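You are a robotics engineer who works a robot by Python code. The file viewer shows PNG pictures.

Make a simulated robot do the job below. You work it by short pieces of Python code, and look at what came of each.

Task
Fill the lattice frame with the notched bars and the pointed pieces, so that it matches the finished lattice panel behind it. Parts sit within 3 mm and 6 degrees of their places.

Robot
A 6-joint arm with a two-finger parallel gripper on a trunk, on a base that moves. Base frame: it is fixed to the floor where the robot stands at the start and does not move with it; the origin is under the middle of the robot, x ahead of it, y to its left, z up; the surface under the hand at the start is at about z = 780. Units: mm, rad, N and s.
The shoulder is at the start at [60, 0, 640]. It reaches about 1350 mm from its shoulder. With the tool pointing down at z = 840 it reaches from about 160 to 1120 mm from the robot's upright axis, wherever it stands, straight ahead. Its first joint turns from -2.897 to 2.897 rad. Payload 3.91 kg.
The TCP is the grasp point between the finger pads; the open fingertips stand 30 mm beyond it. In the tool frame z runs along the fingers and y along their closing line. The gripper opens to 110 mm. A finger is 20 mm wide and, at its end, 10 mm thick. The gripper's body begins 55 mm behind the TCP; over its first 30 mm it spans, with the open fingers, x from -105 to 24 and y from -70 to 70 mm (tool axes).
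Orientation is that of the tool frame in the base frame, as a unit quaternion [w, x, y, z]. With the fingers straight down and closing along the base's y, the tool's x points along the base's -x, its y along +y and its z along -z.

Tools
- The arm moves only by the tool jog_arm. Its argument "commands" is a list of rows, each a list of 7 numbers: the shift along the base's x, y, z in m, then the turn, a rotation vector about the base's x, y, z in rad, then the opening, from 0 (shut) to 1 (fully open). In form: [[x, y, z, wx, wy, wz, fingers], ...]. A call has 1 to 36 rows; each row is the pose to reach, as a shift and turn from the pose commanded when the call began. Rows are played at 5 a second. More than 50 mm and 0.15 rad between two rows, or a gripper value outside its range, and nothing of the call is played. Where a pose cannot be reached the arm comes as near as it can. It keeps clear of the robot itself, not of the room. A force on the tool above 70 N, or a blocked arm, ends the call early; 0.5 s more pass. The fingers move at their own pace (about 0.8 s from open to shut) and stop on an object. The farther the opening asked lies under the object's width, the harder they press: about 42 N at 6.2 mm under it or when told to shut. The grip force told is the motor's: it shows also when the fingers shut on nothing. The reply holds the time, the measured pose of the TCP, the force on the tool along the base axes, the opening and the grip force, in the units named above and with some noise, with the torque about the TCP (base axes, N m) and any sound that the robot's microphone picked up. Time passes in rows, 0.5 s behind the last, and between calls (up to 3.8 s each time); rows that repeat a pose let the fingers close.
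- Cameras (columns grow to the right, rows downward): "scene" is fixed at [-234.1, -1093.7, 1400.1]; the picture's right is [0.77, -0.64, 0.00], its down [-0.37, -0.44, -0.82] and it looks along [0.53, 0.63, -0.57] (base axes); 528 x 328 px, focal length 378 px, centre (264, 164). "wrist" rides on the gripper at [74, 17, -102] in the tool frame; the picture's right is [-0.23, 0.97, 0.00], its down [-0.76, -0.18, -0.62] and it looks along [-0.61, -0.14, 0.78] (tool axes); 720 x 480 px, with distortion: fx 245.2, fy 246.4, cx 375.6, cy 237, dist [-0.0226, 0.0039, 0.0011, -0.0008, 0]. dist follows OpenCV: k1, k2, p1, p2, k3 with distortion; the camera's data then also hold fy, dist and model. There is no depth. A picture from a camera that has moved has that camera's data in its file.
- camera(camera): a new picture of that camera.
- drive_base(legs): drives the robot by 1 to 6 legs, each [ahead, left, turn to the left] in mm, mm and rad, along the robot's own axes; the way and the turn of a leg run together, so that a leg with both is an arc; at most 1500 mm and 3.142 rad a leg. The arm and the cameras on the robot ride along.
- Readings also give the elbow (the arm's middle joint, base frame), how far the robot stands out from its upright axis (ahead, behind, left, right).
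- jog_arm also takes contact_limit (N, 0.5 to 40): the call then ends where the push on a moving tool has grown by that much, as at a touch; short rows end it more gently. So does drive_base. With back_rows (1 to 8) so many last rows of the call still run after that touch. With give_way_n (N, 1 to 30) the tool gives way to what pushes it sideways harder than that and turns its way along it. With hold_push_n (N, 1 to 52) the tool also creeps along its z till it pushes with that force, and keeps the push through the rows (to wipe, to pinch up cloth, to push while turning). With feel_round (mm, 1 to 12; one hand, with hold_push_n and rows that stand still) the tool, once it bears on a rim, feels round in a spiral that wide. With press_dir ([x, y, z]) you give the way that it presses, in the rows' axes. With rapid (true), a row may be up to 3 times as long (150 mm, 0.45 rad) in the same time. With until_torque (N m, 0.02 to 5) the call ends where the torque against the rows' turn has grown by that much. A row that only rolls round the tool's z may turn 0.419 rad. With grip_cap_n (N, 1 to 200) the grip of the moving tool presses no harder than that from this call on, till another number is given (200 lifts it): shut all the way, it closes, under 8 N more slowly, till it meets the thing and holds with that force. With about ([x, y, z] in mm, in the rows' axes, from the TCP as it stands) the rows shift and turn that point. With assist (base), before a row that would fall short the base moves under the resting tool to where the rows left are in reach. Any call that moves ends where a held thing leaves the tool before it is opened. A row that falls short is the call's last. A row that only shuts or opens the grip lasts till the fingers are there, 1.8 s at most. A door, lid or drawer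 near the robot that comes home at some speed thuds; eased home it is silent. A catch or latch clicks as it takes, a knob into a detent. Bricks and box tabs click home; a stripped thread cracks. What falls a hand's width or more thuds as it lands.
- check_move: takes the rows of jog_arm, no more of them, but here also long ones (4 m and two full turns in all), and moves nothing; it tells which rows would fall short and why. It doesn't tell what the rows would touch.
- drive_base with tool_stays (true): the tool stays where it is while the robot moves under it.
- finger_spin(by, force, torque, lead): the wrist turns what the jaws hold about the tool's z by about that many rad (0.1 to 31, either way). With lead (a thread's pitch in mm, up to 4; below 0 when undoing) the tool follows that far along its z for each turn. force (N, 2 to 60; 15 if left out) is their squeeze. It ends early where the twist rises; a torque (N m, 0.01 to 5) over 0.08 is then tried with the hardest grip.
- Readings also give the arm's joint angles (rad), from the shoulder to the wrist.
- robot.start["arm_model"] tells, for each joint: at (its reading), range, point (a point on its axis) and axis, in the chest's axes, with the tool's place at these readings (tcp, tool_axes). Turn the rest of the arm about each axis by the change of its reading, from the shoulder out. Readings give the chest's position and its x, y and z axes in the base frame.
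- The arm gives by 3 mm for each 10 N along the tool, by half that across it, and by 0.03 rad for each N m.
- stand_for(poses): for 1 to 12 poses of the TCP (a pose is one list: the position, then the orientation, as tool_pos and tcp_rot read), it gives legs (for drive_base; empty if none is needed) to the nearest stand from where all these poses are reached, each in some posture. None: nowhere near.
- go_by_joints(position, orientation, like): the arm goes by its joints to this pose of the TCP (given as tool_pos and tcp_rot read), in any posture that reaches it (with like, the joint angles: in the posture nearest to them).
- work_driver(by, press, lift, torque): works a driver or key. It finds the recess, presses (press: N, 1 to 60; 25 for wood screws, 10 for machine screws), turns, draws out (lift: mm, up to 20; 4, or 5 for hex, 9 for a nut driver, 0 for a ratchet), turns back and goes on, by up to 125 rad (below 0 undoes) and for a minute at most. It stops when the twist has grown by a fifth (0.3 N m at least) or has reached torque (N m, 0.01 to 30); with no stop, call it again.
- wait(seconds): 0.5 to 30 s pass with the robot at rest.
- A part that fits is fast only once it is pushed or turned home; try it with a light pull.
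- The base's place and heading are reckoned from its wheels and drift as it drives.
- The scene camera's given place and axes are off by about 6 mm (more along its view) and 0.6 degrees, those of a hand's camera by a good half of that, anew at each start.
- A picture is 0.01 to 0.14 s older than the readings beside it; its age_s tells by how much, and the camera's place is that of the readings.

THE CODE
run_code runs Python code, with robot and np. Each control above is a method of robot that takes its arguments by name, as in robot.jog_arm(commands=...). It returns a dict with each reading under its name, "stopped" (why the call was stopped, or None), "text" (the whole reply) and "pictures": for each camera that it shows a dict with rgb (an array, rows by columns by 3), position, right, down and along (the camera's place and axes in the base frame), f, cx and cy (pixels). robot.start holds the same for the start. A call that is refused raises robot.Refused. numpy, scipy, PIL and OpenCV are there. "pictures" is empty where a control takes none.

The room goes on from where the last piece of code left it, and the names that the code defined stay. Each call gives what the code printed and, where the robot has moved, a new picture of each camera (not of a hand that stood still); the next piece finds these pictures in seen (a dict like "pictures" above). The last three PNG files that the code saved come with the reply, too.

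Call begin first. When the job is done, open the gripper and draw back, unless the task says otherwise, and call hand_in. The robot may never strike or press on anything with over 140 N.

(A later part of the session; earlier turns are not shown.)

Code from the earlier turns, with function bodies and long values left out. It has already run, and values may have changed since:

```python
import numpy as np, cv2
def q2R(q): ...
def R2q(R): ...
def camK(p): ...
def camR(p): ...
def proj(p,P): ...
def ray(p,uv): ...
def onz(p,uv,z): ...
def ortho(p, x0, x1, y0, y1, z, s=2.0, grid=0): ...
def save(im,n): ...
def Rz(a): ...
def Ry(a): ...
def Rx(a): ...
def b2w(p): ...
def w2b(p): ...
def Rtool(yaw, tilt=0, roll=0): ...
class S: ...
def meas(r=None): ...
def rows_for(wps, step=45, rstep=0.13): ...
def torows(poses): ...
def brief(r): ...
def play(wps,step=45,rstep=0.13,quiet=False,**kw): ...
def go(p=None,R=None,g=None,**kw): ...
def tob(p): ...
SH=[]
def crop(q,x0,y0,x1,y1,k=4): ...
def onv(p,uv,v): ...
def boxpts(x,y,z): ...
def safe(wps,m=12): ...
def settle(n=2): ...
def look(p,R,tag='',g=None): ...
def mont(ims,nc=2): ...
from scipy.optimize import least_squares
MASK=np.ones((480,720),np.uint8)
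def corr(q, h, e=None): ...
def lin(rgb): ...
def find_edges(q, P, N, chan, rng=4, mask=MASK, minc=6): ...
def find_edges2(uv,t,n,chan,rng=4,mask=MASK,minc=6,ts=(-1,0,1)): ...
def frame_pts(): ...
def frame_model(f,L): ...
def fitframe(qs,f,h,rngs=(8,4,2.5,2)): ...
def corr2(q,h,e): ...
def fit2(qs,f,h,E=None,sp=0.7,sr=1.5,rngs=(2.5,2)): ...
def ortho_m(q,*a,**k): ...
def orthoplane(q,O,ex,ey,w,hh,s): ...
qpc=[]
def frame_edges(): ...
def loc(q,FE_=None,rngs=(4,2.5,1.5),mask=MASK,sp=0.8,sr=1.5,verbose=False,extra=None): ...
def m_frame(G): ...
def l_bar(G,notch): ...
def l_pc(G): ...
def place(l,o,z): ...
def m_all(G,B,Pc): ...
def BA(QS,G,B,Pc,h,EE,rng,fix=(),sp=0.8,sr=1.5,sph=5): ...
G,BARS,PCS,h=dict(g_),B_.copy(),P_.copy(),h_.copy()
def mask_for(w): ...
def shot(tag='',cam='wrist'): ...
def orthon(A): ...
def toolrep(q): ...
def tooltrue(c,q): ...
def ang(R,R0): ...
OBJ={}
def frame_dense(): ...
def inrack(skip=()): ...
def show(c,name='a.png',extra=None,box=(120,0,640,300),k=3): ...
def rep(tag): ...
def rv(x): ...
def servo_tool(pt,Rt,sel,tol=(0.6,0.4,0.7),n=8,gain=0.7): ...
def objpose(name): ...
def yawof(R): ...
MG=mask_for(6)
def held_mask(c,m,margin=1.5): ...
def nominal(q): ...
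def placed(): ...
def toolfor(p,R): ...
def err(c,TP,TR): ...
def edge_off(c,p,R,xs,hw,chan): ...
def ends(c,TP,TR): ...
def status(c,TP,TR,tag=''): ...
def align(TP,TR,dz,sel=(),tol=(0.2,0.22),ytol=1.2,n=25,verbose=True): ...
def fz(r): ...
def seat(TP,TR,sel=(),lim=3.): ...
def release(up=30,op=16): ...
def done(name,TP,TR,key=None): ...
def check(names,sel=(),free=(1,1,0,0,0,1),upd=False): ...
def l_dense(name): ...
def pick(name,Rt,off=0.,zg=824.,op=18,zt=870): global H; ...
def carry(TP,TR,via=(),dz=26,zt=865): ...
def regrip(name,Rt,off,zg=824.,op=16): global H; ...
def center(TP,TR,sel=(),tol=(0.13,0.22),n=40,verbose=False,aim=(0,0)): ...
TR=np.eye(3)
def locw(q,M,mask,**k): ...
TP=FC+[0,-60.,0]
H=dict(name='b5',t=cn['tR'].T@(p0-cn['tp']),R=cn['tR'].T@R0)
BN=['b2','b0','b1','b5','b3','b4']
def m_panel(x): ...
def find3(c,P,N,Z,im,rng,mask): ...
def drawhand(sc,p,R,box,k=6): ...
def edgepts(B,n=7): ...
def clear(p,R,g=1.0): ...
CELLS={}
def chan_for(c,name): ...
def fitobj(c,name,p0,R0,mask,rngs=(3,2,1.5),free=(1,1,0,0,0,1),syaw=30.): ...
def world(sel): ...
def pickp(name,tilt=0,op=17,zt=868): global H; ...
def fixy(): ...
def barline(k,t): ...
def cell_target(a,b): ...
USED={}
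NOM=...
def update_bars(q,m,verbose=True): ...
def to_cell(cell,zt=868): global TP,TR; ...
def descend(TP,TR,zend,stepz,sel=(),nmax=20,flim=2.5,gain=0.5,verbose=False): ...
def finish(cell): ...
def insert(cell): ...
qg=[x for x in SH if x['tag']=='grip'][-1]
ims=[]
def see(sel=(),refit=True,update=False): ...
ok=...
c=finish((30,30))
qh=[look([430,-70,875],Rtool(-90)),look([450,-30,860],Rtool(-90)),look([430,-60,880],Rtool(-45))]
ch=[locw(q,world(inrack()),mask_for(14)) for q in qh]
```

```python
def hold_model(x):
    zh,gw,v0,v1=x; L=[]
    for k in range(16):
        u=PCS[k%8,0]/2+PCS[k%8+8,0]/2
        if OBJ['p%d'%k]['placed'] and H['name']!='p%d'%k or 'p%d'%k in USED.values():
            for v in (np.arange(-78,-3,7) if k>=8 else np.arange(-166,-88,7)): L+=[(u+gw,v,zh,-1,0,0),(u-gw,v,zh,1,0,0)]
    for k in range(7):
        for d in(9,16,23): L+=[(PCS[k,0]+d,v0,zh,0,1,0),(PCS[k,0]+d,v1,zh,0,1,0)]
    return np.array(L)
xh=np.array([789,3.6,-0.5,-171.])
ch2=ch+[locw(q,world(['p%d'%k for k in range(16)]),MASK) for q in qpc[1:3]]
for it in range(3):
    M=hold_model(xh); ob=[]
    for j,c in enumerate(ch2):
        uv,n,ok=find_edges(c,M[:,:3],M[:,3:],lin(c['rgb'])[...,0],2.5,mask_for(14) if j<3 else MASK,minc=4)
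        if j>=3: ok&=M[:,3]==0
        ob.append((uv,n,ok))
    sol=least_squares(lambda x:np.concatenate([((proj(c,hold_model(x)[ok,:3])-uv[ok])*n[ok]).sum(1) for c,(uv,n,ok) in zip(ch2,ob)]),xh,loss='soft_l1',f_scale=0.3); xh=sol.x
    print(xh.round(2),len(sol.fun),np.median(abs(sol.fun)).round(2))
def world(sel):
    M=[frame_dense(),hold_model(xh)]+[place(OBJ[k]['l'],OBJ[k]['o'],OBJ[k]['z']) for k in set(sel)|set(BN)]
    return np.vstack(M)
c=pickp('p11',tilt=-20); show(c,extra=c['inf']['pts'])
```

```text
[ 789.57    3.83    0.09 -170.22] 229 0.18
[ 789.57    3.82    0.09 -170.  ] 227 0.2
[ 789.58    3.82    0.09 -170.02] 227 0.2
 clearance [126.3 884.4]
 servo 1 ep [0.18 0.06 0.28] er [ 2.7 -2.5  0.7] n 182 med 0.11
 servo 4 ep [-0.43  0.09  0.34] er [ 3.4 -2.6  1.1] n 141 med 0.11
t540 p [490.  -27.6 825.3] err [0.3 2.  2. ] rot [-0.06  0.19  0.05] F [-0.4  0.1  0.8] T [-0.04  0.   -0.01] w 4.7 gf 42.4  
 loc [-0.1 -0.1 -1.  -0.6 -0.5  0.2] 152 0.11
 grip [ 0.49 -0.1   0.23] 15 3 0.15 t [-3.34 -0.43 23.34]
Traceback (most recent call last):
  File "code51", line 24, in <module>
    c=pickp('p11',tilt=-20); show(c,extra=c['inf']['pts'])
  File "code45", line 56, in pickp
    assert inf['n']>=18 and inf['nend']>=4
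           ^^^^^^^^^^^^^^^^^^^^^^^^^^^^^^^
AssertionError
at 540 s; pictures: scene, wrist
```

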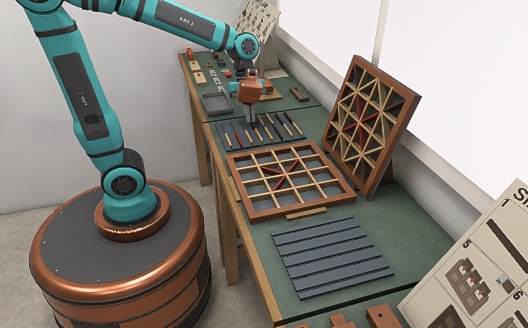

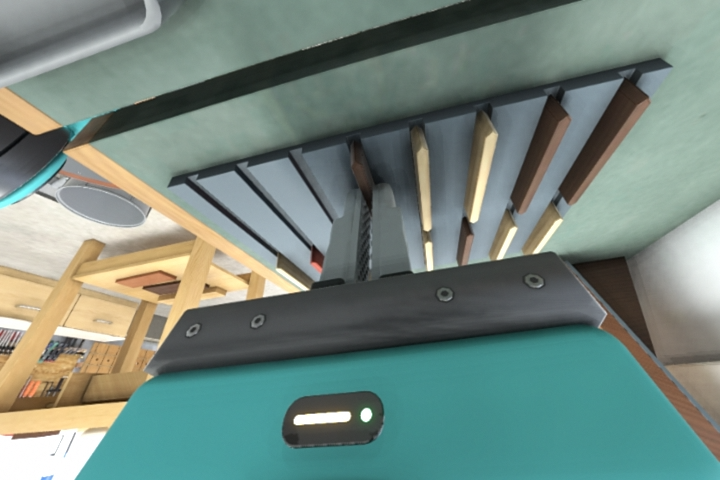

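```python
def tipview(qs_,name='a.png',box=(335,120,385,200),gain=1.0):
    ims=[]
    for q in qs_:
        cn=nominal(q); p=cn['tp']+cn['tR']@H['t']; R=cn['tR']@H['R']
        im=np.clip(crop(q,*box,10)*gain,0,255).astype(np.uint8)
        for z in(0,-19.8):
            L=np.array([[-20,2.75,z],[-34.7,2.75,z],[-37.45,0,z],[-34.7,-2.75,z],[-20,-2.75,z]])
            for u in (proj(cn,L@R.T+p)-box[:2]+.5)*10: cv2.circle(im,tuple(u.round().astype(int)),3,(0,255,255) if z else (0,255,0),-1)
        ims.append(im)
    save(np.hstack(ims),name)
p0,R0=objpose('p11')
qb4,qg=SH[-2],SH[-1]
for q,m in((qb4,mask_for(17)),(qg,MG)):
    c=locw(q,world(inrack(['p11'])),held_mask(nominal(q),m)); print((c['tp']-p0).round(2),ang(c['tR'],Rtool(-90,-20)).round(1),'t',(c['tR'].T@(p0-c['tp'])).round(2))
print(H['t'])
r=play([(S.p+[0,0,12],None,0.,4)],contact_limit=8,quiet=True); assert not r['stopped']
r=play([([S.p[0],S.p[1],868],None,0.,2),(None,None,0.,1)]); OBJ['p11']['placed']=True
ql=shot('held'); tipview([qb4,qg,ql],gain=1.8)
```

```text
[ 0.44 10.16 20.85] [-3.5  2.6 -1. ] t [-2.34 -0.37 23.07]
[ 0.31 10.7  20.75] [-3.3  3.6 -0.9] t [-2.88 -0.22 23.17]
[-3.34013849 -0.42930148 23.3408924 ]
t543 p [489.4 -27.4 868.4] err [-0.3  2.2  0.4] rot [-0.06  0.19  0.05] F [-1.   0.3 -0.2] T [0.01 0.   0.  ] w 4.7 gf 42.0
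at 543 s; pictures: scene, wrist, a.png
```

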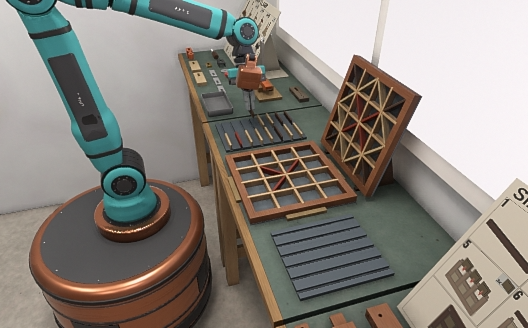

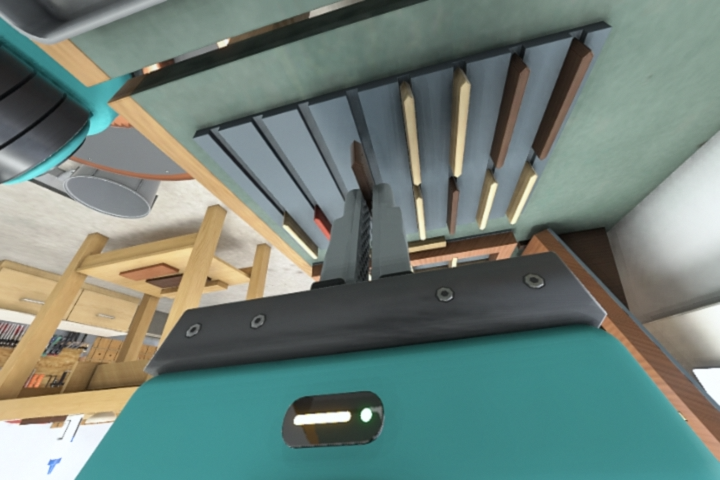

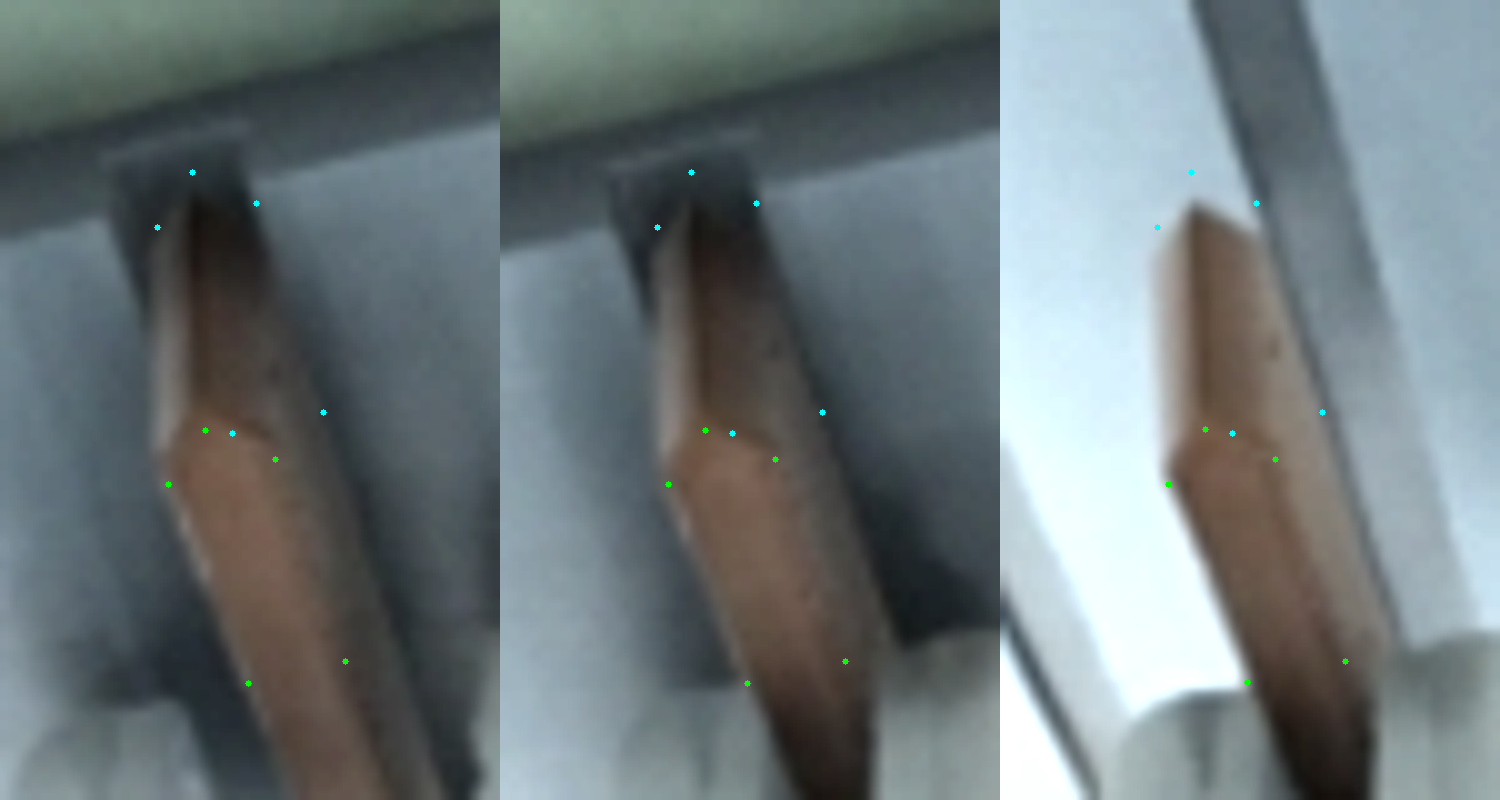

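```python
H['t']=np.array([-2.6,-0.35,23.12])
def pickp(name,tilt=0,op=17,zt=868):
    global H
    Rt=Rtool(-90,tilt); p0,R0=objpose(name); g=op/110
    dep=9.0 if tilt==0 else 7.0
    pg=p0-[0,0,dep]-Rt[:,2]*30; ph=pg+[0,0,17]
    w=[]
    if S.p[2]<zt-1: w.append(([S.p[0],S.p[1],zt],None,g))
    if S.p[0]>535 and S.p[1]<-200: w.append(([525,S.p[1],zt],None,g))
    w+=[([min(pg[0],525),-230,zt],Rt,g),([min(pg[0],560),-150,zt],Rt,g),([pg[0],pg[1],zt],Rt,g),(ph,Rt,g,2),(None,None,g,1)]
    cl=safe(w); play(w,quiet=True)
    c=servo_tool(ph,Rt,inrack(),tol=(1.0,0.8,1.5))
    r=play([(S.p-[0,0,c['tp'][2]-pg[2]],None,g,5)],contact_limit=4,quiet=True); assert not r['stopped']
    c=servo_tool(pg,Rt,inrack(),tol=(0.9,0.5,0.9)); settle(2)
    q=shot('pre'); c0=locw(q,world(inrack()),mask_for(op)); tb=c0['tR'].T@(p0-c0['tp'])
    play([(None,None,0.,1)],quiet=True); r=settle(2)
    assert 3.0<r['gripper_width']<6.5
    q=shot('grip'); cn=nominal(q); H=dict(name=name,t=cn['tR'].T@(p0-cn['tp']),R=cn['tR'].T@R0)
    c=locw(q,world(inrack([name])),held_mask(cn,MG)); ta=c['tR'].T@(p0-c['tp'])
    assert abs(c['e'][:3]).max()<2.6 and abs(ta-tb)[[0,2]].max()<1.5,(c['e'],ta,tb)
    ey=c['tR']@np.array([0.001,1,0]); ex=np.cross(ey,[0,0,1]); ex/=np.linalg.norm(ex); R=np.c_[ex,ey,np.cross(ex,ey)]
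    H=dict(name=name,t=(ta+tb)/2,R=c['tR'].T@R); fixy()
    p,R,inf=fitobj(c,name,c['tp']+c['tR']@H['t'],R,MG,rngs=(2,1.5),free=(1,1,0,0,0,0)); c['inf']=inf
    print(' pick',name,'clear',cl,'loc n',c['n'],'before',tb.round(2),'after',ta.round(2),'fit',inf['x'],inf['n'],inf['nend'],'w',r['gripper_width'])
    if OBJ[name]['col']=='L' and inf['nend']>=5 and abs(inf['x'][0])<0.8: H['t']=c['tR'].T@(p-c['tp']); fixy()
    r=play([(S.p+[0,0,12],None,0.,4)],contact_limit=8,quiet=True); assert not r['stopped']
    r=play([([S.p[0],S.p[1],zt],None,0.,2),(None,None,0.,1)],quiet=True)
    assert 3.0<r['gripper_width']<6.5
    OBJ[name]['placed']=True
    return c
def to_cell(cell,zt=868):
    global TP,TR
    assert OBJ[H['name']]['col']==CELLS[cell][1] and cell not in USED
    fixy(); TP,TR=cell_target(*cell)
    p1,R1=toolfor(TP+[0,0,25],TR)
    w=[([min(S.p[0],520),max(S.p[1]-60,-200),zt],None,0.),([min(p1[0],520),-260,zt],R1,0.),([p1[0],p1[1],zt],R1,0.),(p1,R1,0.,3),(None,None,0.,1)]
    print(' clearance',safe(w)); r=play(w,step=40,rstep=0.12,quiet=True); assert not r['stopped'] and 3.0<r['gripper_width']<6.5
    q=shot('hov'); update_bars(q,held_mask(nominal(q),MG,3)); TP,TR=cell_target(*cell)
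    c,ok=align(TP,TR,20.2,tol=(0.3,0.35),ytol=6,verbose=False); status(c,TP,TR,' aligned %s'%ok)
    return c,ok
def insert(cell):
    c,ok=to_cell(cell)
    if ok: c,ok=descend(TP,TR,15,1.3)
    if ok: c,ok=descend(TP,TR,0.8,3.0)
    if ok: c=finish(cell)
    return c,ok
c,ok=to_cell((90,90)); tipview([ql,SH[-1]],'b.png',gain=1.5); show(c)
sc=shot('s','scene'); save(crop(sc,230,60,400,200,6),'c.png')
```

```text
clearance [ 27.9 891.9]
 bars b2 -0.25/0.8 b0 0.79/1.5 b1 0.55/1.8 b5 -0.20/-2.1 b3 0.59/1.6 b4 0.90/-0.2
 aligned True x 0.14 y -0.18 0.17 z 20.3 20.2 roll 2 | inhand [ 0.   -0.7   0.02] | F [-0.8  0.7 -0.5] T [ 0.02 -0.01 -0.03] n 235
at 550 s; pictures: scene, wrist, b.png, a.png, c.png
```

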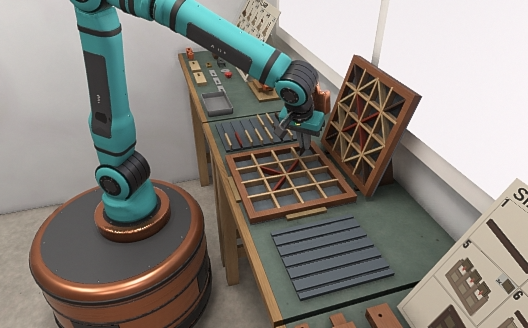

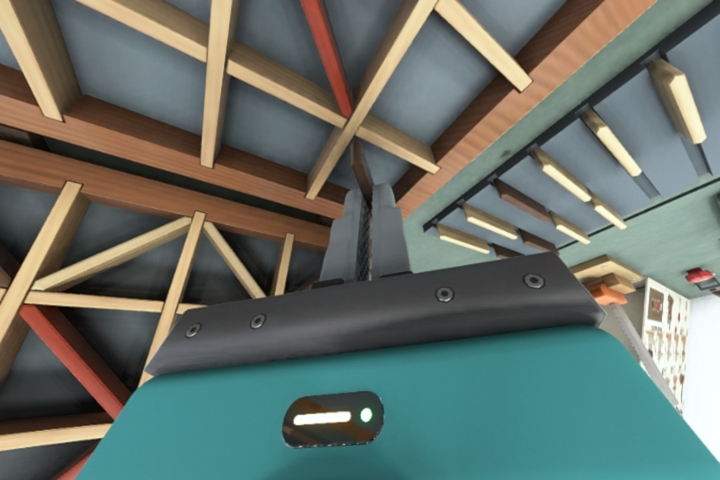

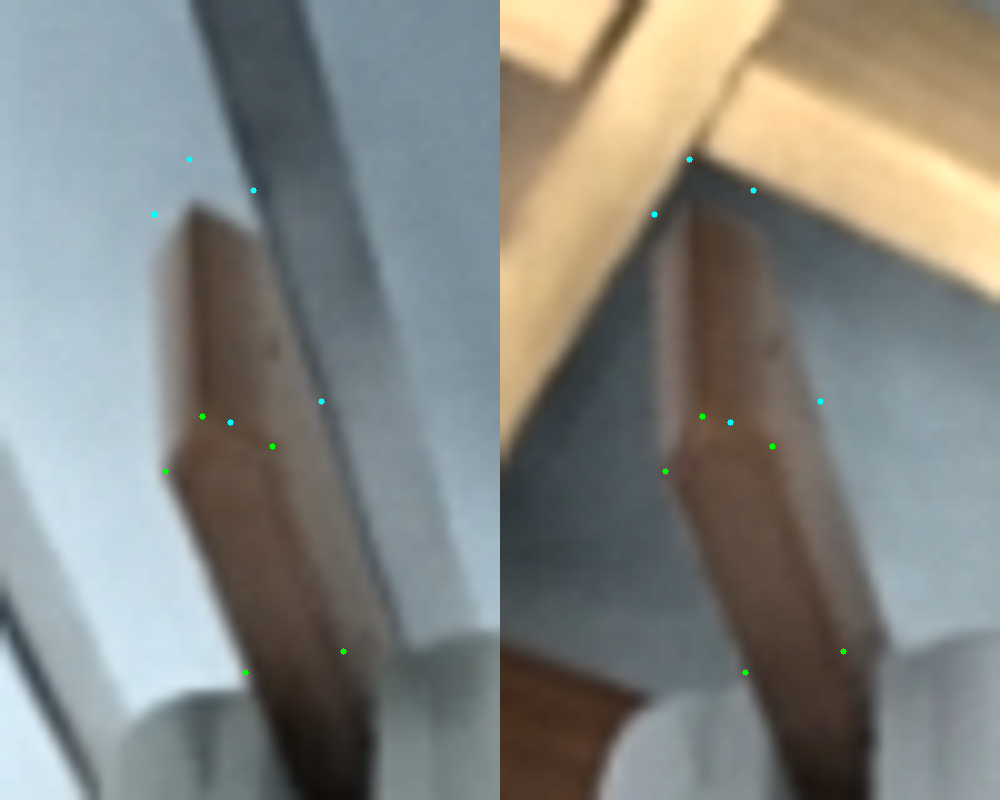

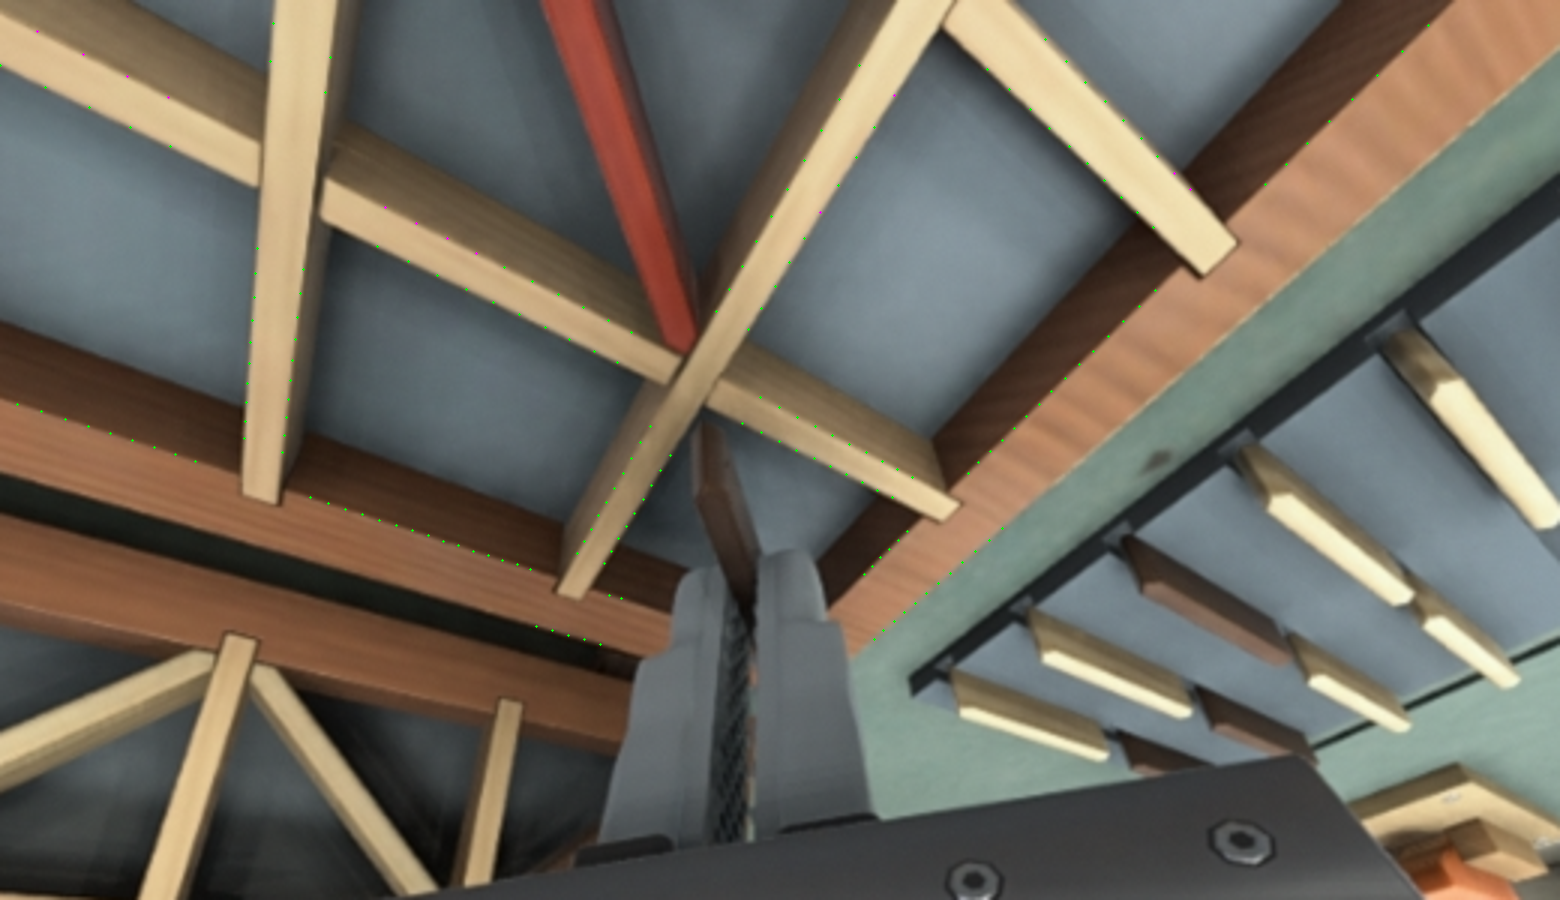

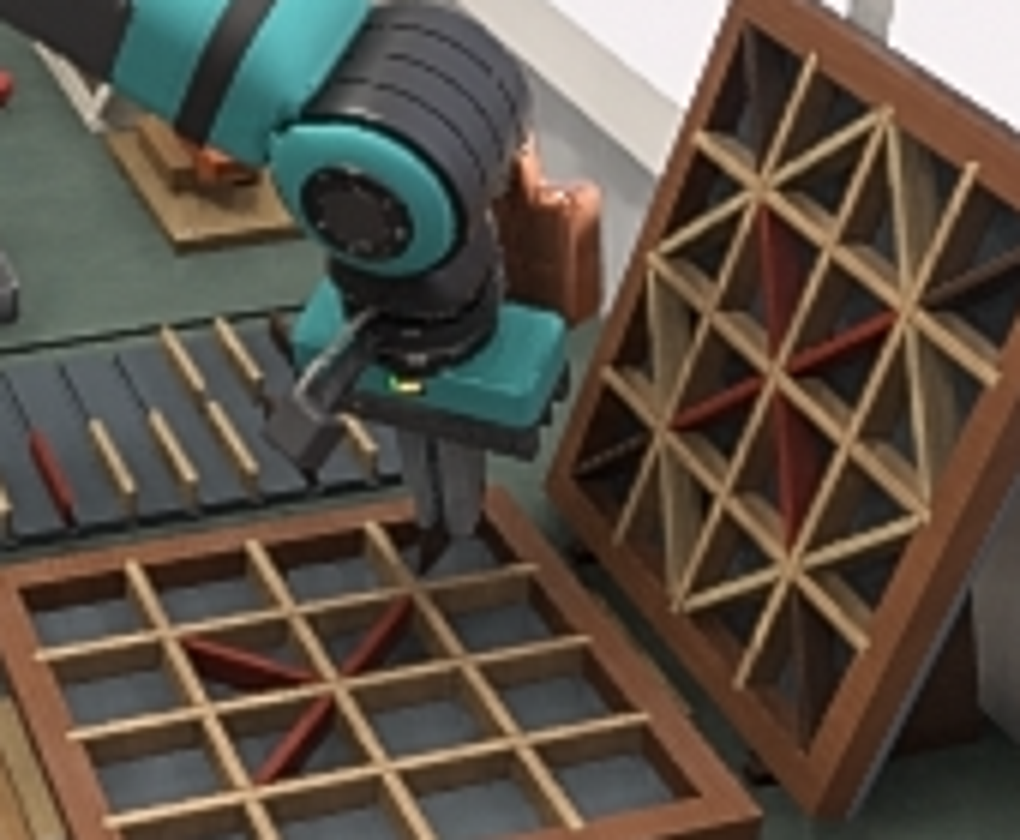

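```python
def update_bars(q,m,verbose=True):
    im=lin(q['rgb'])[...,0]; F=frame_dense()
    def obs_(x):
        o=[np.array(NOM[k])+np.r_[Rz(NOM[k][2]/1000)[:2,1]*x[6+2*j],x[7+2*j]] for j,k in enumerate(BN)]
        return o,np.vstack([F]+[place(OBJ[k]['l'],oo,OBJ[k]['z']) for k,oo in zip(BN,o)])
    for k in BN: OBJ[k]['o']=np.array(NOM[k])
    c=locw(q,world([]),m); x=np.r_[c['e'],np.zeros(12)]
    for rng in(2.0,1.5):
        _,M=obs_(x); uv,n,ok=find_edges(corr2(q,h,x[:6]),M[:,:3],M[:,3:],im,rng,m)
        def res(x):
            r=np.nan_to_num(((proj(corr2(q,h,x[:6]),obs_(x)[1][ok,:3])-uv[ok])*n[ok]).sum(1))
            r=np.sign(r)*0.3*np.sqrt(2*(np.sqrt(1+(r/0.3)**2)-1))
            return np.r_[r,x[:6]/[1,1,1,2,2,2]*0.3,x[6::2]/0.25*0.55,x[7::2]/1.5*0.55]
        x=least_squares(res,x).x
    for k,o in zip(BN,obs_(x)[0]): OBJ[k]['o']=o
    if verbose: print(' bars',' '.join('%s %.2f/%.1f'%(k,x[6+2*j],x[7+2*j]) for j,k in enumerate(BN)),'e',x[:6].round(1))
q=shot('hov'); update_bars(q,held_mask(nominal(q),MG,3)); TP,TR=cell_target(90,90)
c=see(); status(c,TP,TR,' now')
c,ok=align(TP,TR,20.0,tol=(0.3,0.35),ytol=6,verbose=False); status(c,TP,TR,' aligned %s'%ok)
if ok: c,ok=descend(TP,TR,15,1.3)
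if ok: c,ok=descend(TP,TR,0.8,3.0)
print(ok); show(c)
```

```text
bars b2 -0.00/-0.0 b0 -0.15/0.6 b1 0.07/0.6 b5 0.03/0.2 b3 -0.19/-0.6 b4 0.40/-0.2 e [ 1.3 -0.2 -1.2  0.5  1.5  0.3]
 now x -0.75 y -0.02 0.07 z 21.1 21.0 roll -1 | inhand [ 0.   -0.63  0.02] | F [-0.8  0.7 -0.5] T [ 0.02 -0.01 -0.03] n 253 
 aligned True x -0.00 y 0.14 0.23 z 20.3 20.2 roll -1 | inhand [ 0.   -0.66  0.02] | F [-0.3  0.3  0.2] T [ 0.01 -0.    0.01] n 250 
  (-0.0 -0.1 18.6 F0.1) (0.0 -0.3 17.2 F-0.1) (0.0 -0.5 15.7 F-0.2) (-0.0 -0.6 15.3 F0.1)
  (0.2 -0.2 11.5 F0.1) (-0.4 0.4 8.6 F-0.1) (0.3 -0.4 5.3 F0.2) (-0.2 0.4 2.4 F-0.1) (0.1 0.1 1.4 F0.9) (0.2 -0.1 -0.0 F0.2)
True
at 563 s; pictures: scene, wrist, a.png
```

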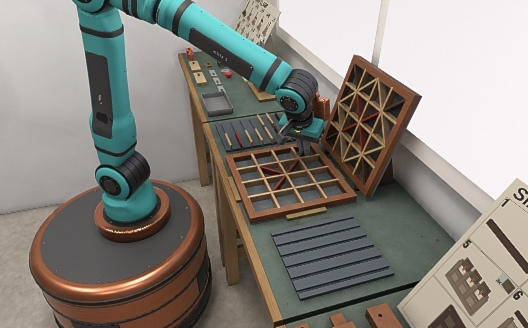

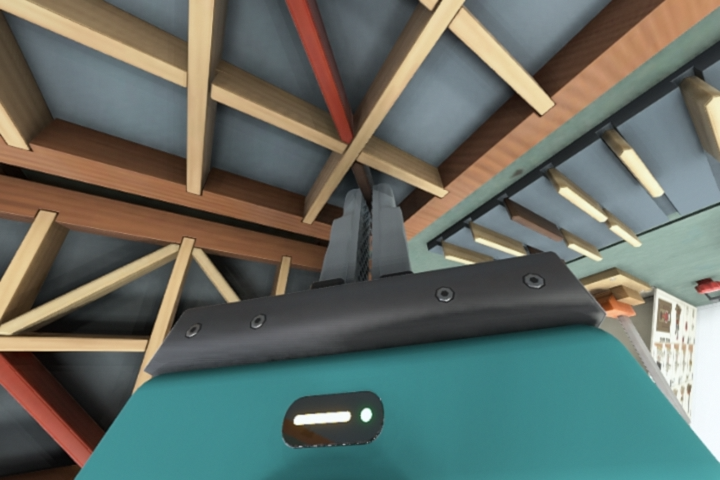

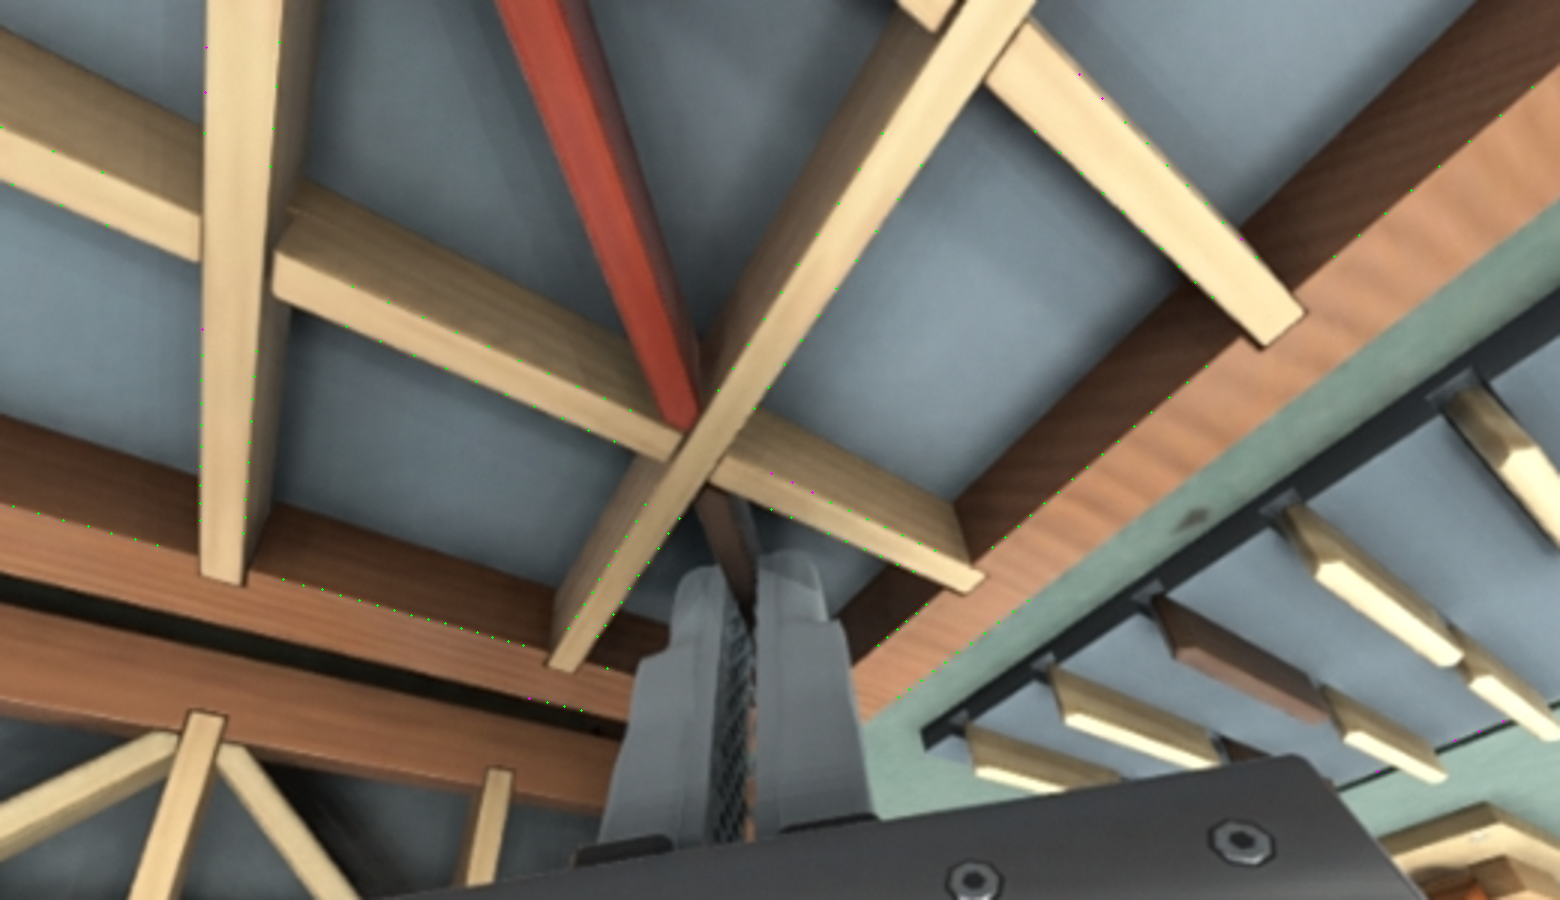

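```python
c=finish((90,90))
c=pickp('p12',tilt=-20); c,ok=insert((90,30)); print(ok); show(c,extra=c['inf']['pts'])
```

```text
seated x 0.06 y 0.16 0.14 z -0.2 -0.1 roll -3 | inhand [ 0.   -0.35 -0.16] | F [-0.4 -0.8  3.7] T [-0.02 -0.14 -0.04] n 231 
 placed p11 (90, 90) [ 1.37  0.03  2.77 -0.14] 81 0.11
 servo 0 ep [-0.13 -0.28 -1.08] er [ 2.1 -0.3  0.8] n 202 med 0.12
 servo 0 ep [-0.46 -0.03  0.07] er [1.4 1.1 0.4] n 155 med 0.12
 pick p12 clear [ 42.9 884.4] loc n 161 before [-2.77 -0.41 23.24] after [-3.06 -0.33 23.25] fit [-0.02 -0.22 -0.07] 19 4 w 4.7
 clearance [ 27.5 892. ]
 bars b2 -0.04/-0.4 b0 -0.19/-0.4 b1 -0.03/1.4 b5 -0.07/0.0 b3 -0.23/0.2 b4 0.28/0.2 e [-0.2 -1.  -0.3 -0.   1.  -1.4]
 aligned True x 0.22 y 0.20 -0.13 z 20.4 20.2 roll -2 | inhand [ 0.07 -0.39 -0.28] | F [-0.   0.8 -0.7] T [-0.   -0.01 -0.01] n 502 
  (0.3 -0.0 18.7 F-0.1) (-0.4 0.3 17.8 F-0.3) (-0.7 -0.1 16.9 F-0.2) (-0.6 -0.1 16.1 F1.8) (-0.4 -0.1 14.6 F-0.1)
  (0.9 0.2 11.7 F0.1) (0.4 -0.3 8.5 F-0.2) (-0.4 -0.1 5.1 F-0.2) (0.9 0.2 1.8 F0.3) (-0.8 -0.0 0.5 F0.2)
 seated x -0.46 y 0.31 -0.05 z -0.2 -0.2 roll -4 | inhand [ 0.67 -0.26 -0.12] | F [ 1.2 -1.8  4.3] T [-0.05 -0.09 -0.03] n 462 
 placed p12 (90, 30) [ 0.14  0.12 -3.51 -0.04] 90 0.1
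True
at 602 s; pictures: scene, wrist, a.png
```

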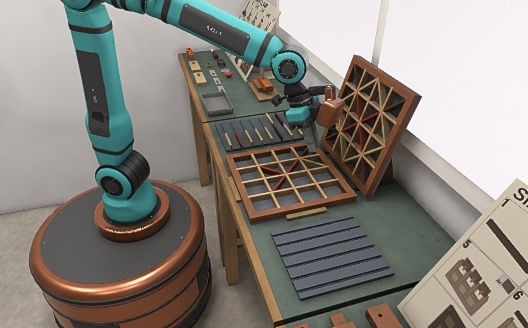

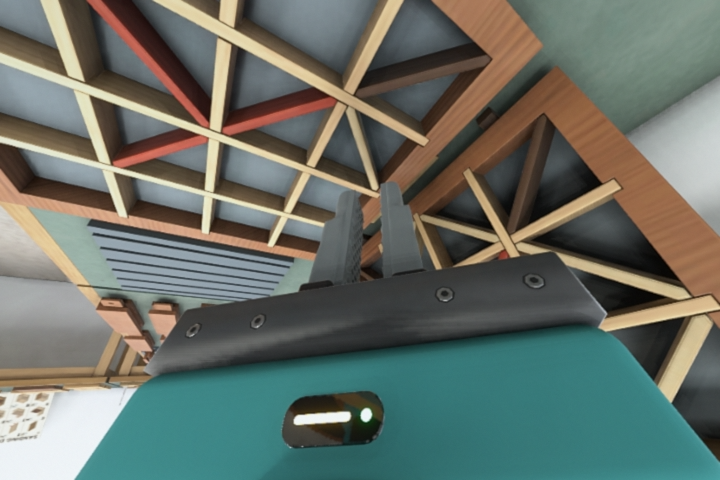

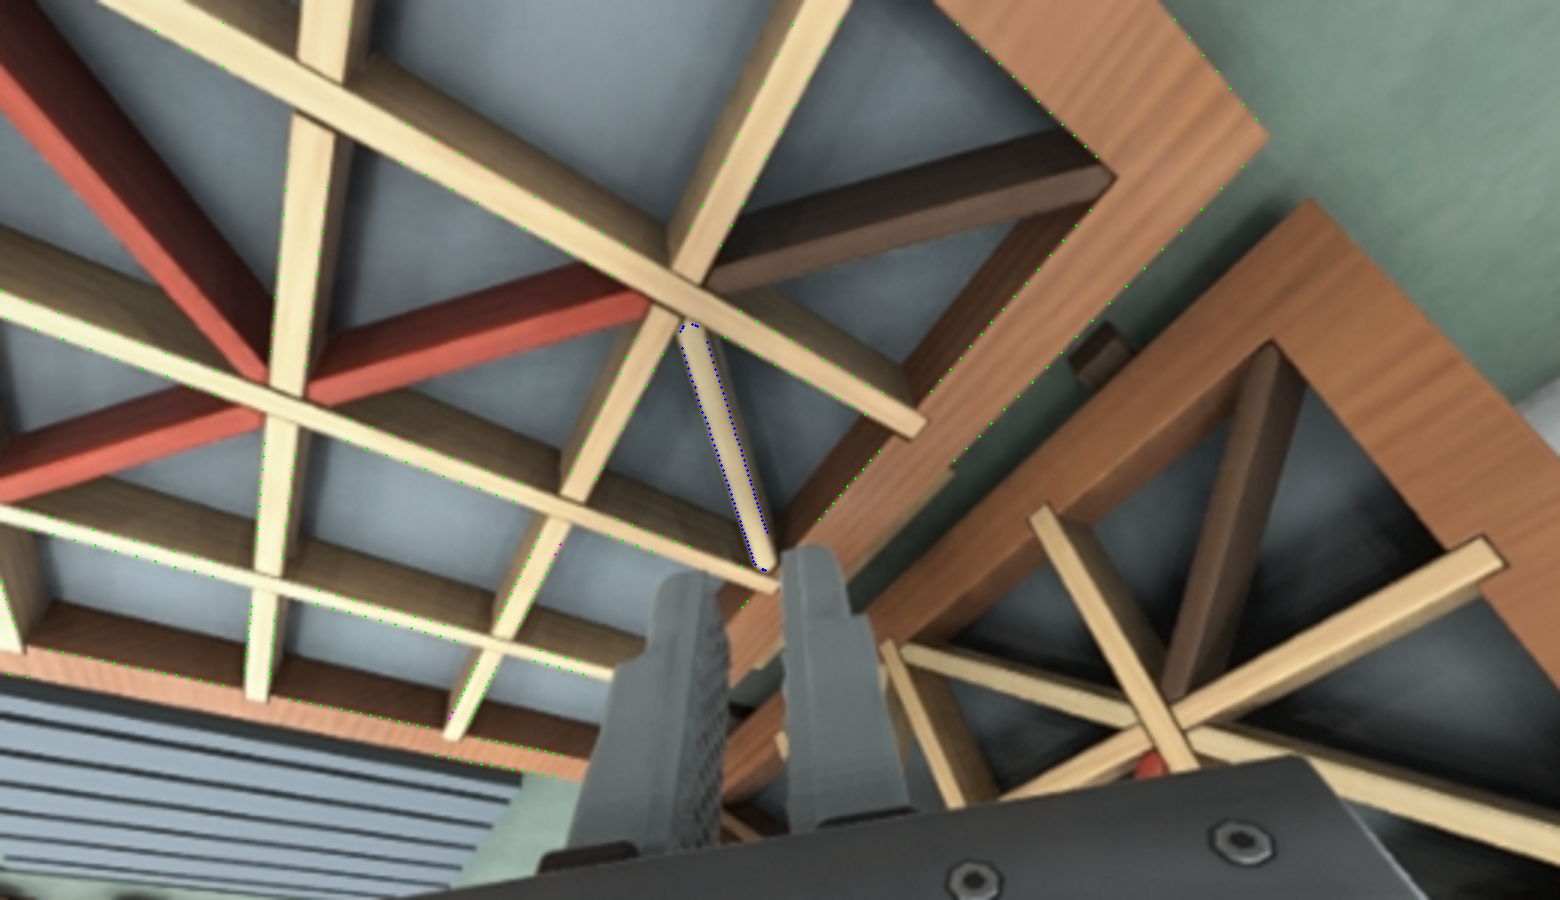

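```python
import inspect
def to_cell(cell,zt=868):
    global TP,TR
    assert OBJ[H['name']]['col']==CELLS[cell][1] and cell not in USED
    fixy(); TP,TR=cell_target(*cell)
    p1,R1=toolfor(TP+[0,0,24],TR)
    w=[([min(S.p[0],520),max(S.p[1]-60,-200),zt],None,0.),([min(p1[0],520),-260,zt],R1,0.),([p1[0],p1[1],zt],R1,0.),(p1,R1,0.,3),(None,None,0.,1)]
    cl=safe(w); r=play(w,step=40,rstep=0.12,quiet=True); assert not r['stopped'] and 3.0<r['gripper_width']<6.5
    q=shot('hov'); update_bars(q,held_mask(nominal(q),MG,3)); TP,TR=cell_target(*cell)
    c,ok=align(TP,TR,18.8,tol=(0.3,0.35),ytol=6,verbose=False); status(c,TP,TR,' aligned %s clear %s'%(ok,cl))
    return c,ok
def insert(cell):
    c,ok=to_cell(cell)
    if ok: c,ok=descend(TP,TR,14,1.3,gain=0.3)
    if ok: c,ok=descend(TP,TR,0.8,3.0,gain=0.3)
    if ok: c=finish(cell)
    return c,ok
c=pickp('p13',tilt=-20); c,ok=insert((90,-30)); print(ok)
if ok: c=pickp('p14',tilt=-20); c,ok=insert((90,-90)); print(ok)
show(c,extra=c['inf']['pts'])
```

```text
servo 0 ep [-0.35 -0.68  0.27] er [ 3.2 -2.5  2.1] n 211 med 0.19
 servo 1 ep [0.43 0.26 0.18] er [ 4.2 -1.8  1.4] n 169 med 0.18
 pick p13 clear [ 43.  884.4] loc n 173 before [-1.69  0.7  22.87] after [-1.79  0.23 22.96] fit [ 0.06 -0.1   0.  ] 19 4 w 4.5
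 bars b2 -0.00/-0.0 b0 -0.25/0.5 b1 -0.27/-0.3 b5 -0.17/-1.6 b3 -0.29/-1.0 b4 0.34/-0.6 e [ 0.5 -0.1 -0.4 -0.2  1.   0.7]
 aligned True clear [ 27.3 890.9] x -0.09 y 0.01 -0.31 z 18.6 18.4 roll 3 | inhand [-0.3   0.19  0.19] | F [ 0.2 -0.4  0.9] T [ 0.01 -0.03  0.01] n 489 
  (0.1 -0.3 16.9 F-0.1) (0.4 0.5 15.7 F-0.2) (0.3 -0.0 15.0 F-0.1) (0.3 -0.2 13.4 F0.1)
  (-0.2 0.2 11.3 F-0.1) (-0.1 -0.2 8.0 F-0.1) (0.8 0.0 4.9 F-0.3) (0.5 -0.1 2.0 F-0.1) (0.1 0.2 0.1 F-0.1)
 seated x 0.09 y 0.28 -0.01 z -0.1 -0.1 roll 3 | inhand [ 0.36 -0.16 -0.1 ] | F [0.4 0.4 4.3] T [ 0.03 -0.04  0.01] n 416 
 placed p13 (90, -30) [ 0.59 -0.04 -3.03 -0.02] 85 0.09
True
 servo 0 ep [-0.4  -0.35 -1.02] er [-0.3 -5.3  1.7] n 219 med 0.20
 servo 0 ep [-0.06 -0.52  1.12] er [-0.1 -6.3  1.4] n 175 med 0.20
 pick p14 clear [ 42.5 884.4] loc n 187 before [-3.11  0.13 22.54] after [-3.49  0.1  22.68] fit [-0.38 -0.27  0.02] 16 3 w 4.8
 bars b2 -0.09/-0.0 b0 -0.05/-0.5 b1 -0.14/-0.5 b5 -0.09/-0.5 b3 -0.09/-0.1 b4 0.00/0.0 e [ 1.5 -0.7 -0.3 -1.2  0.6  0.5]
 aligned True clear [ 27.6 890.2] x 0.06 y -0.06 -0.30 z 19.0 18.9 roll -3 | inhand [-1.07 -0.74 -0.18] | F [-0.2 -0.5 -0.3] T [-0.01 -0.03  0.  ] n 233 
  (-0.3 -0.6 17.9 F-0.2) (-0.6 0.1 16.6 F0.9) (-0.5 0.1 15.1 F-0.2) (-0.3 0.1 13.5 F-0.2)
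  (0.1 -0.1 10.9 F0.8) (0.2 0.1 8.2 F0.1) (-0.1 -0.3 5.5 F0.1) (0.2 -0.1 1.4 F0.3) (-0.1 0.7 0.9 F0.0)
 seated x -0.29 y 1.04 1.02 z 0.1 -0.1 roll -1 | inhand [ 0.65 -0.24 -0.13] | F [2.9 0.4 5.1] T [ 0.06  0.01 -0.02] n 221 
 placed p14 (90, -90) [ 0.93  0.47 -1.3  -0.24] 84 0.19
True
at 673 s; pictures: scene, wrist, a.png
```

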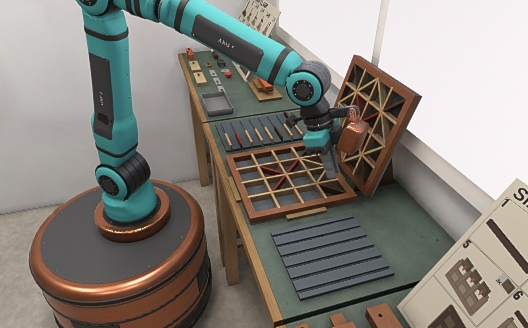

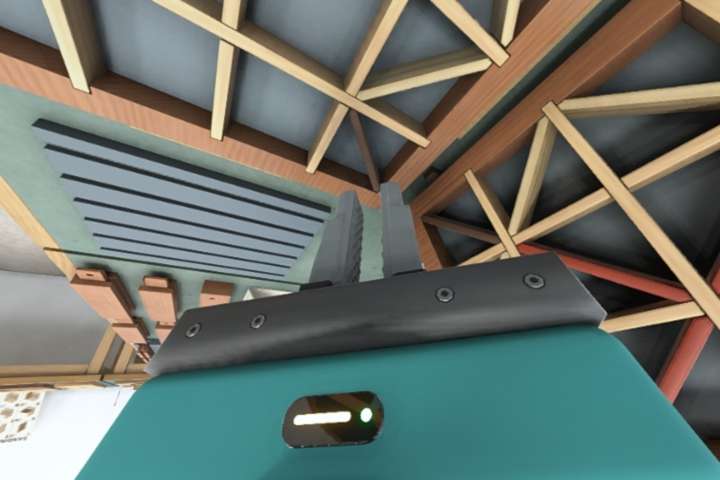

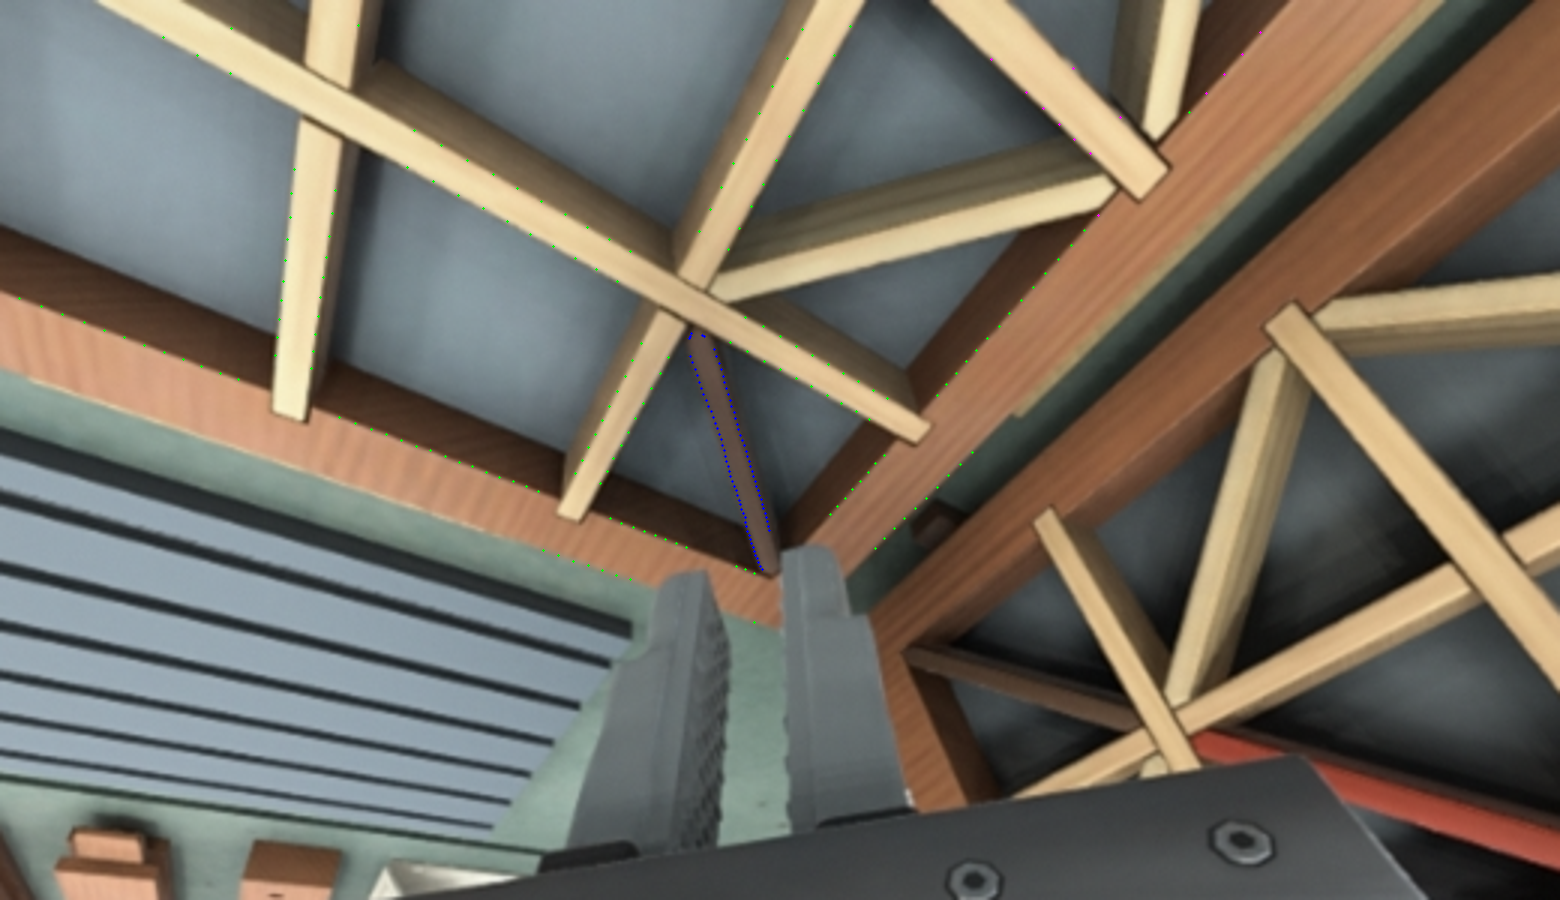

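```python
for nme,cell in [('p1',(30,-30)),('p15',(-90,-90)),('p7',(30,-90))]:
    c=pickp(nme); c,ok=insert(cell); print(ok)
    if not ok: break
show(c,extra=c['inf']['pts'])
```

```text
servo 1 ep [ 0.22 -0.48  0.37] er [-0.7 -4.4 -2. ] n 223 med 0.11
 servo 1 ep [ 0.24 -0.59  0.02] er [-0.1 -4.7 -2.1] n 212 med 0.15
 pick p1 clear [ 43.2 890.8] loc n 207 before [ 0.08  0.79 21.08] after [-0.04  0.47 20.97] fit [ 0.21 -0.16  0.05] 26 6 w 4.7
 bars b2 -0.21/-0.8 b0 -0.27/-1.0 b1 -0.27/-0.2 b5 0.31/-0.1 b3 -0.22/0.9 b4 0.37/0.5 e [ 0.4 -0.6  0.5  1.2  0.4  1.4]
 aligned True clear [ 53.1 897.8] x -0.23 y 0.33 0.13 z 19.0 18.8 roll -2 | inhand [-0.23 -0.26  0.08] | F [-0.1  0.2  0. ] T [ 0.01  0.03 -0.03] n 451 
  (0.3 0.1 16.7 F-0.1) (0.5 0.1 15.2 F0.0) (-0.2 -0.4 13.8 F-0.4)
  (0.1 -0.5 11.0 F0.1) (-0.0 0.2 8.1 F0.2) (-0.3 -0.4 5.2 F0.1) (0.2 -0.4 2.5 F-0.1) (0.3 0.2 0.3 F-0.1)
 seated x 0.05 y -0.26 -0.44 z -0.5 -0.7 roll -1 | inhand [ 0.78 -0.19 -0.02] | F [1.1 0.8 3.6] T [ 0.01 -0.    0.01] n 414 
 placed p1 (30, -30) [ 1.12 -0.43 -5.54  0.04] 66 0.1
True
 servo 1 ep [ 0.42  0.16 -0.07] er [ 0.3 -4.5  0.2] n 192 med 0.11
 servo 2 ep [ 0.28 -0.23  0.24] er [-0.2 -4.9  0. ] n 175 med 0.15
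 pick p15 clear [ 60.7 890.8] loc n 175 before [-0.47  0.17 20.84] after [-0.05  0.2  20.61] fit [ 0.15  0.05 -0.4 ] 24 6 w 4.7
 bars b2 -0.15/-0.0 b0 -0.06/-0.2 b1 -0.00/0.0 b5 0.17/-0.6 b3 0.01/0.0 b4 0.00/0.0 e [ 0.6  0.3  0.4 -1.5 -2.4  1.8]
 aligned True clear [ 73.8 897.4] x -0.03 y -0.22 -0.35 z 18.9 18.6 roll -1 | inhand [-0.51 -0.44 -0.18] | F [-0.9  0.2 -0.2] T [ 0.01 -0.02  0.01] n 198 
  (-0.5 0.4 17.5 F0.7) (-0.5 0.0 14.9 F0.9) (-0.5 -0.1 14.6 F-0.1) (-0.5 -0.3 13.2 F-0.1)
  (0.3 -0.3 10.8 F-0.2) (-0.8 -0.3 7.5 F1.0) (0.1 -0.0 5.0 F0.1) (-0.1 -0.2 1.0 F0.1)
 seated x 0.02 y 0.48 0.45 z -0.2 -0.2 roll -0 | inhand [ 0.98 -0.18 -0.12] | F [0.5 0.4 2.1] T [-0.   -0.06  0.02] n 159 
 placed p15 (-90, -90) [ 1.25  0.3  -4.99 -0.12] 63 0.1
True
 servo 0 ep [-0.15 -0.66 -0.17] er [-1.4 -0.7 -0.1] n 255 med 0.11
 servo 1 ep [ 0.04 -0.4   0.26] er [-0.9  0.9 -0.4] n 233 med 0.11
 pick p7 clear [ 28.1 890.8] loc n 223 before [-0.41  0.02 20.74] after [-0.21 -0.1  21.32] fit [ 0.01 -0.22 -0.06] 27 6 w 4.8
 bars b2 -0.05/2.4 b0 -0.33/-0.2 b1 -0.15/-0.1 b5 0.37/-0.6 b3 0.08/0.2 b4 0.22/-0.6 e [ 1.1  0.5 -0.4 -1.3  2.2  1.9]
 aligned True clear [ 43.4 897.7] x 0.23 y 0.31 0.06 z 18.9 18.8 roll 2 | inhand [-0.61 -0.36 -0.18] | F [0.1 0.2 0. ] T [-0.01 -0.02  0.02] n 458 
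  (0.1 -0.1 18.0 F0.0) (0.1 -0.5 17.0 F0.4) (-0.4 0.2 15.7 F0.8) (0.4 0.5 14.2 F0.0)
  (0.4 0.0 11.5 F0.0) (-0.1 0.3 7.6 F-0.4) (-0.1 -0.1 5.7 F-0.2) (0.1 -0.2 1.9 F0.2) (0.9 -0.1 -0.1 F-0.1)
 seated x -0.02 y 0.24 -0.02 z -0.7 -1.0 roll 1 | inhand [ 0.46 -0.22 -0.1 ] | F [-1.3 -0.1  3.1] T [-0.01  0.03  0.02] n 369 
 placed p7 (30, -90) [ 0.4   0.02 -3.81 -0.05] 65 0.09
True
at 773 s; pictures: scene, wrist, a.png
```

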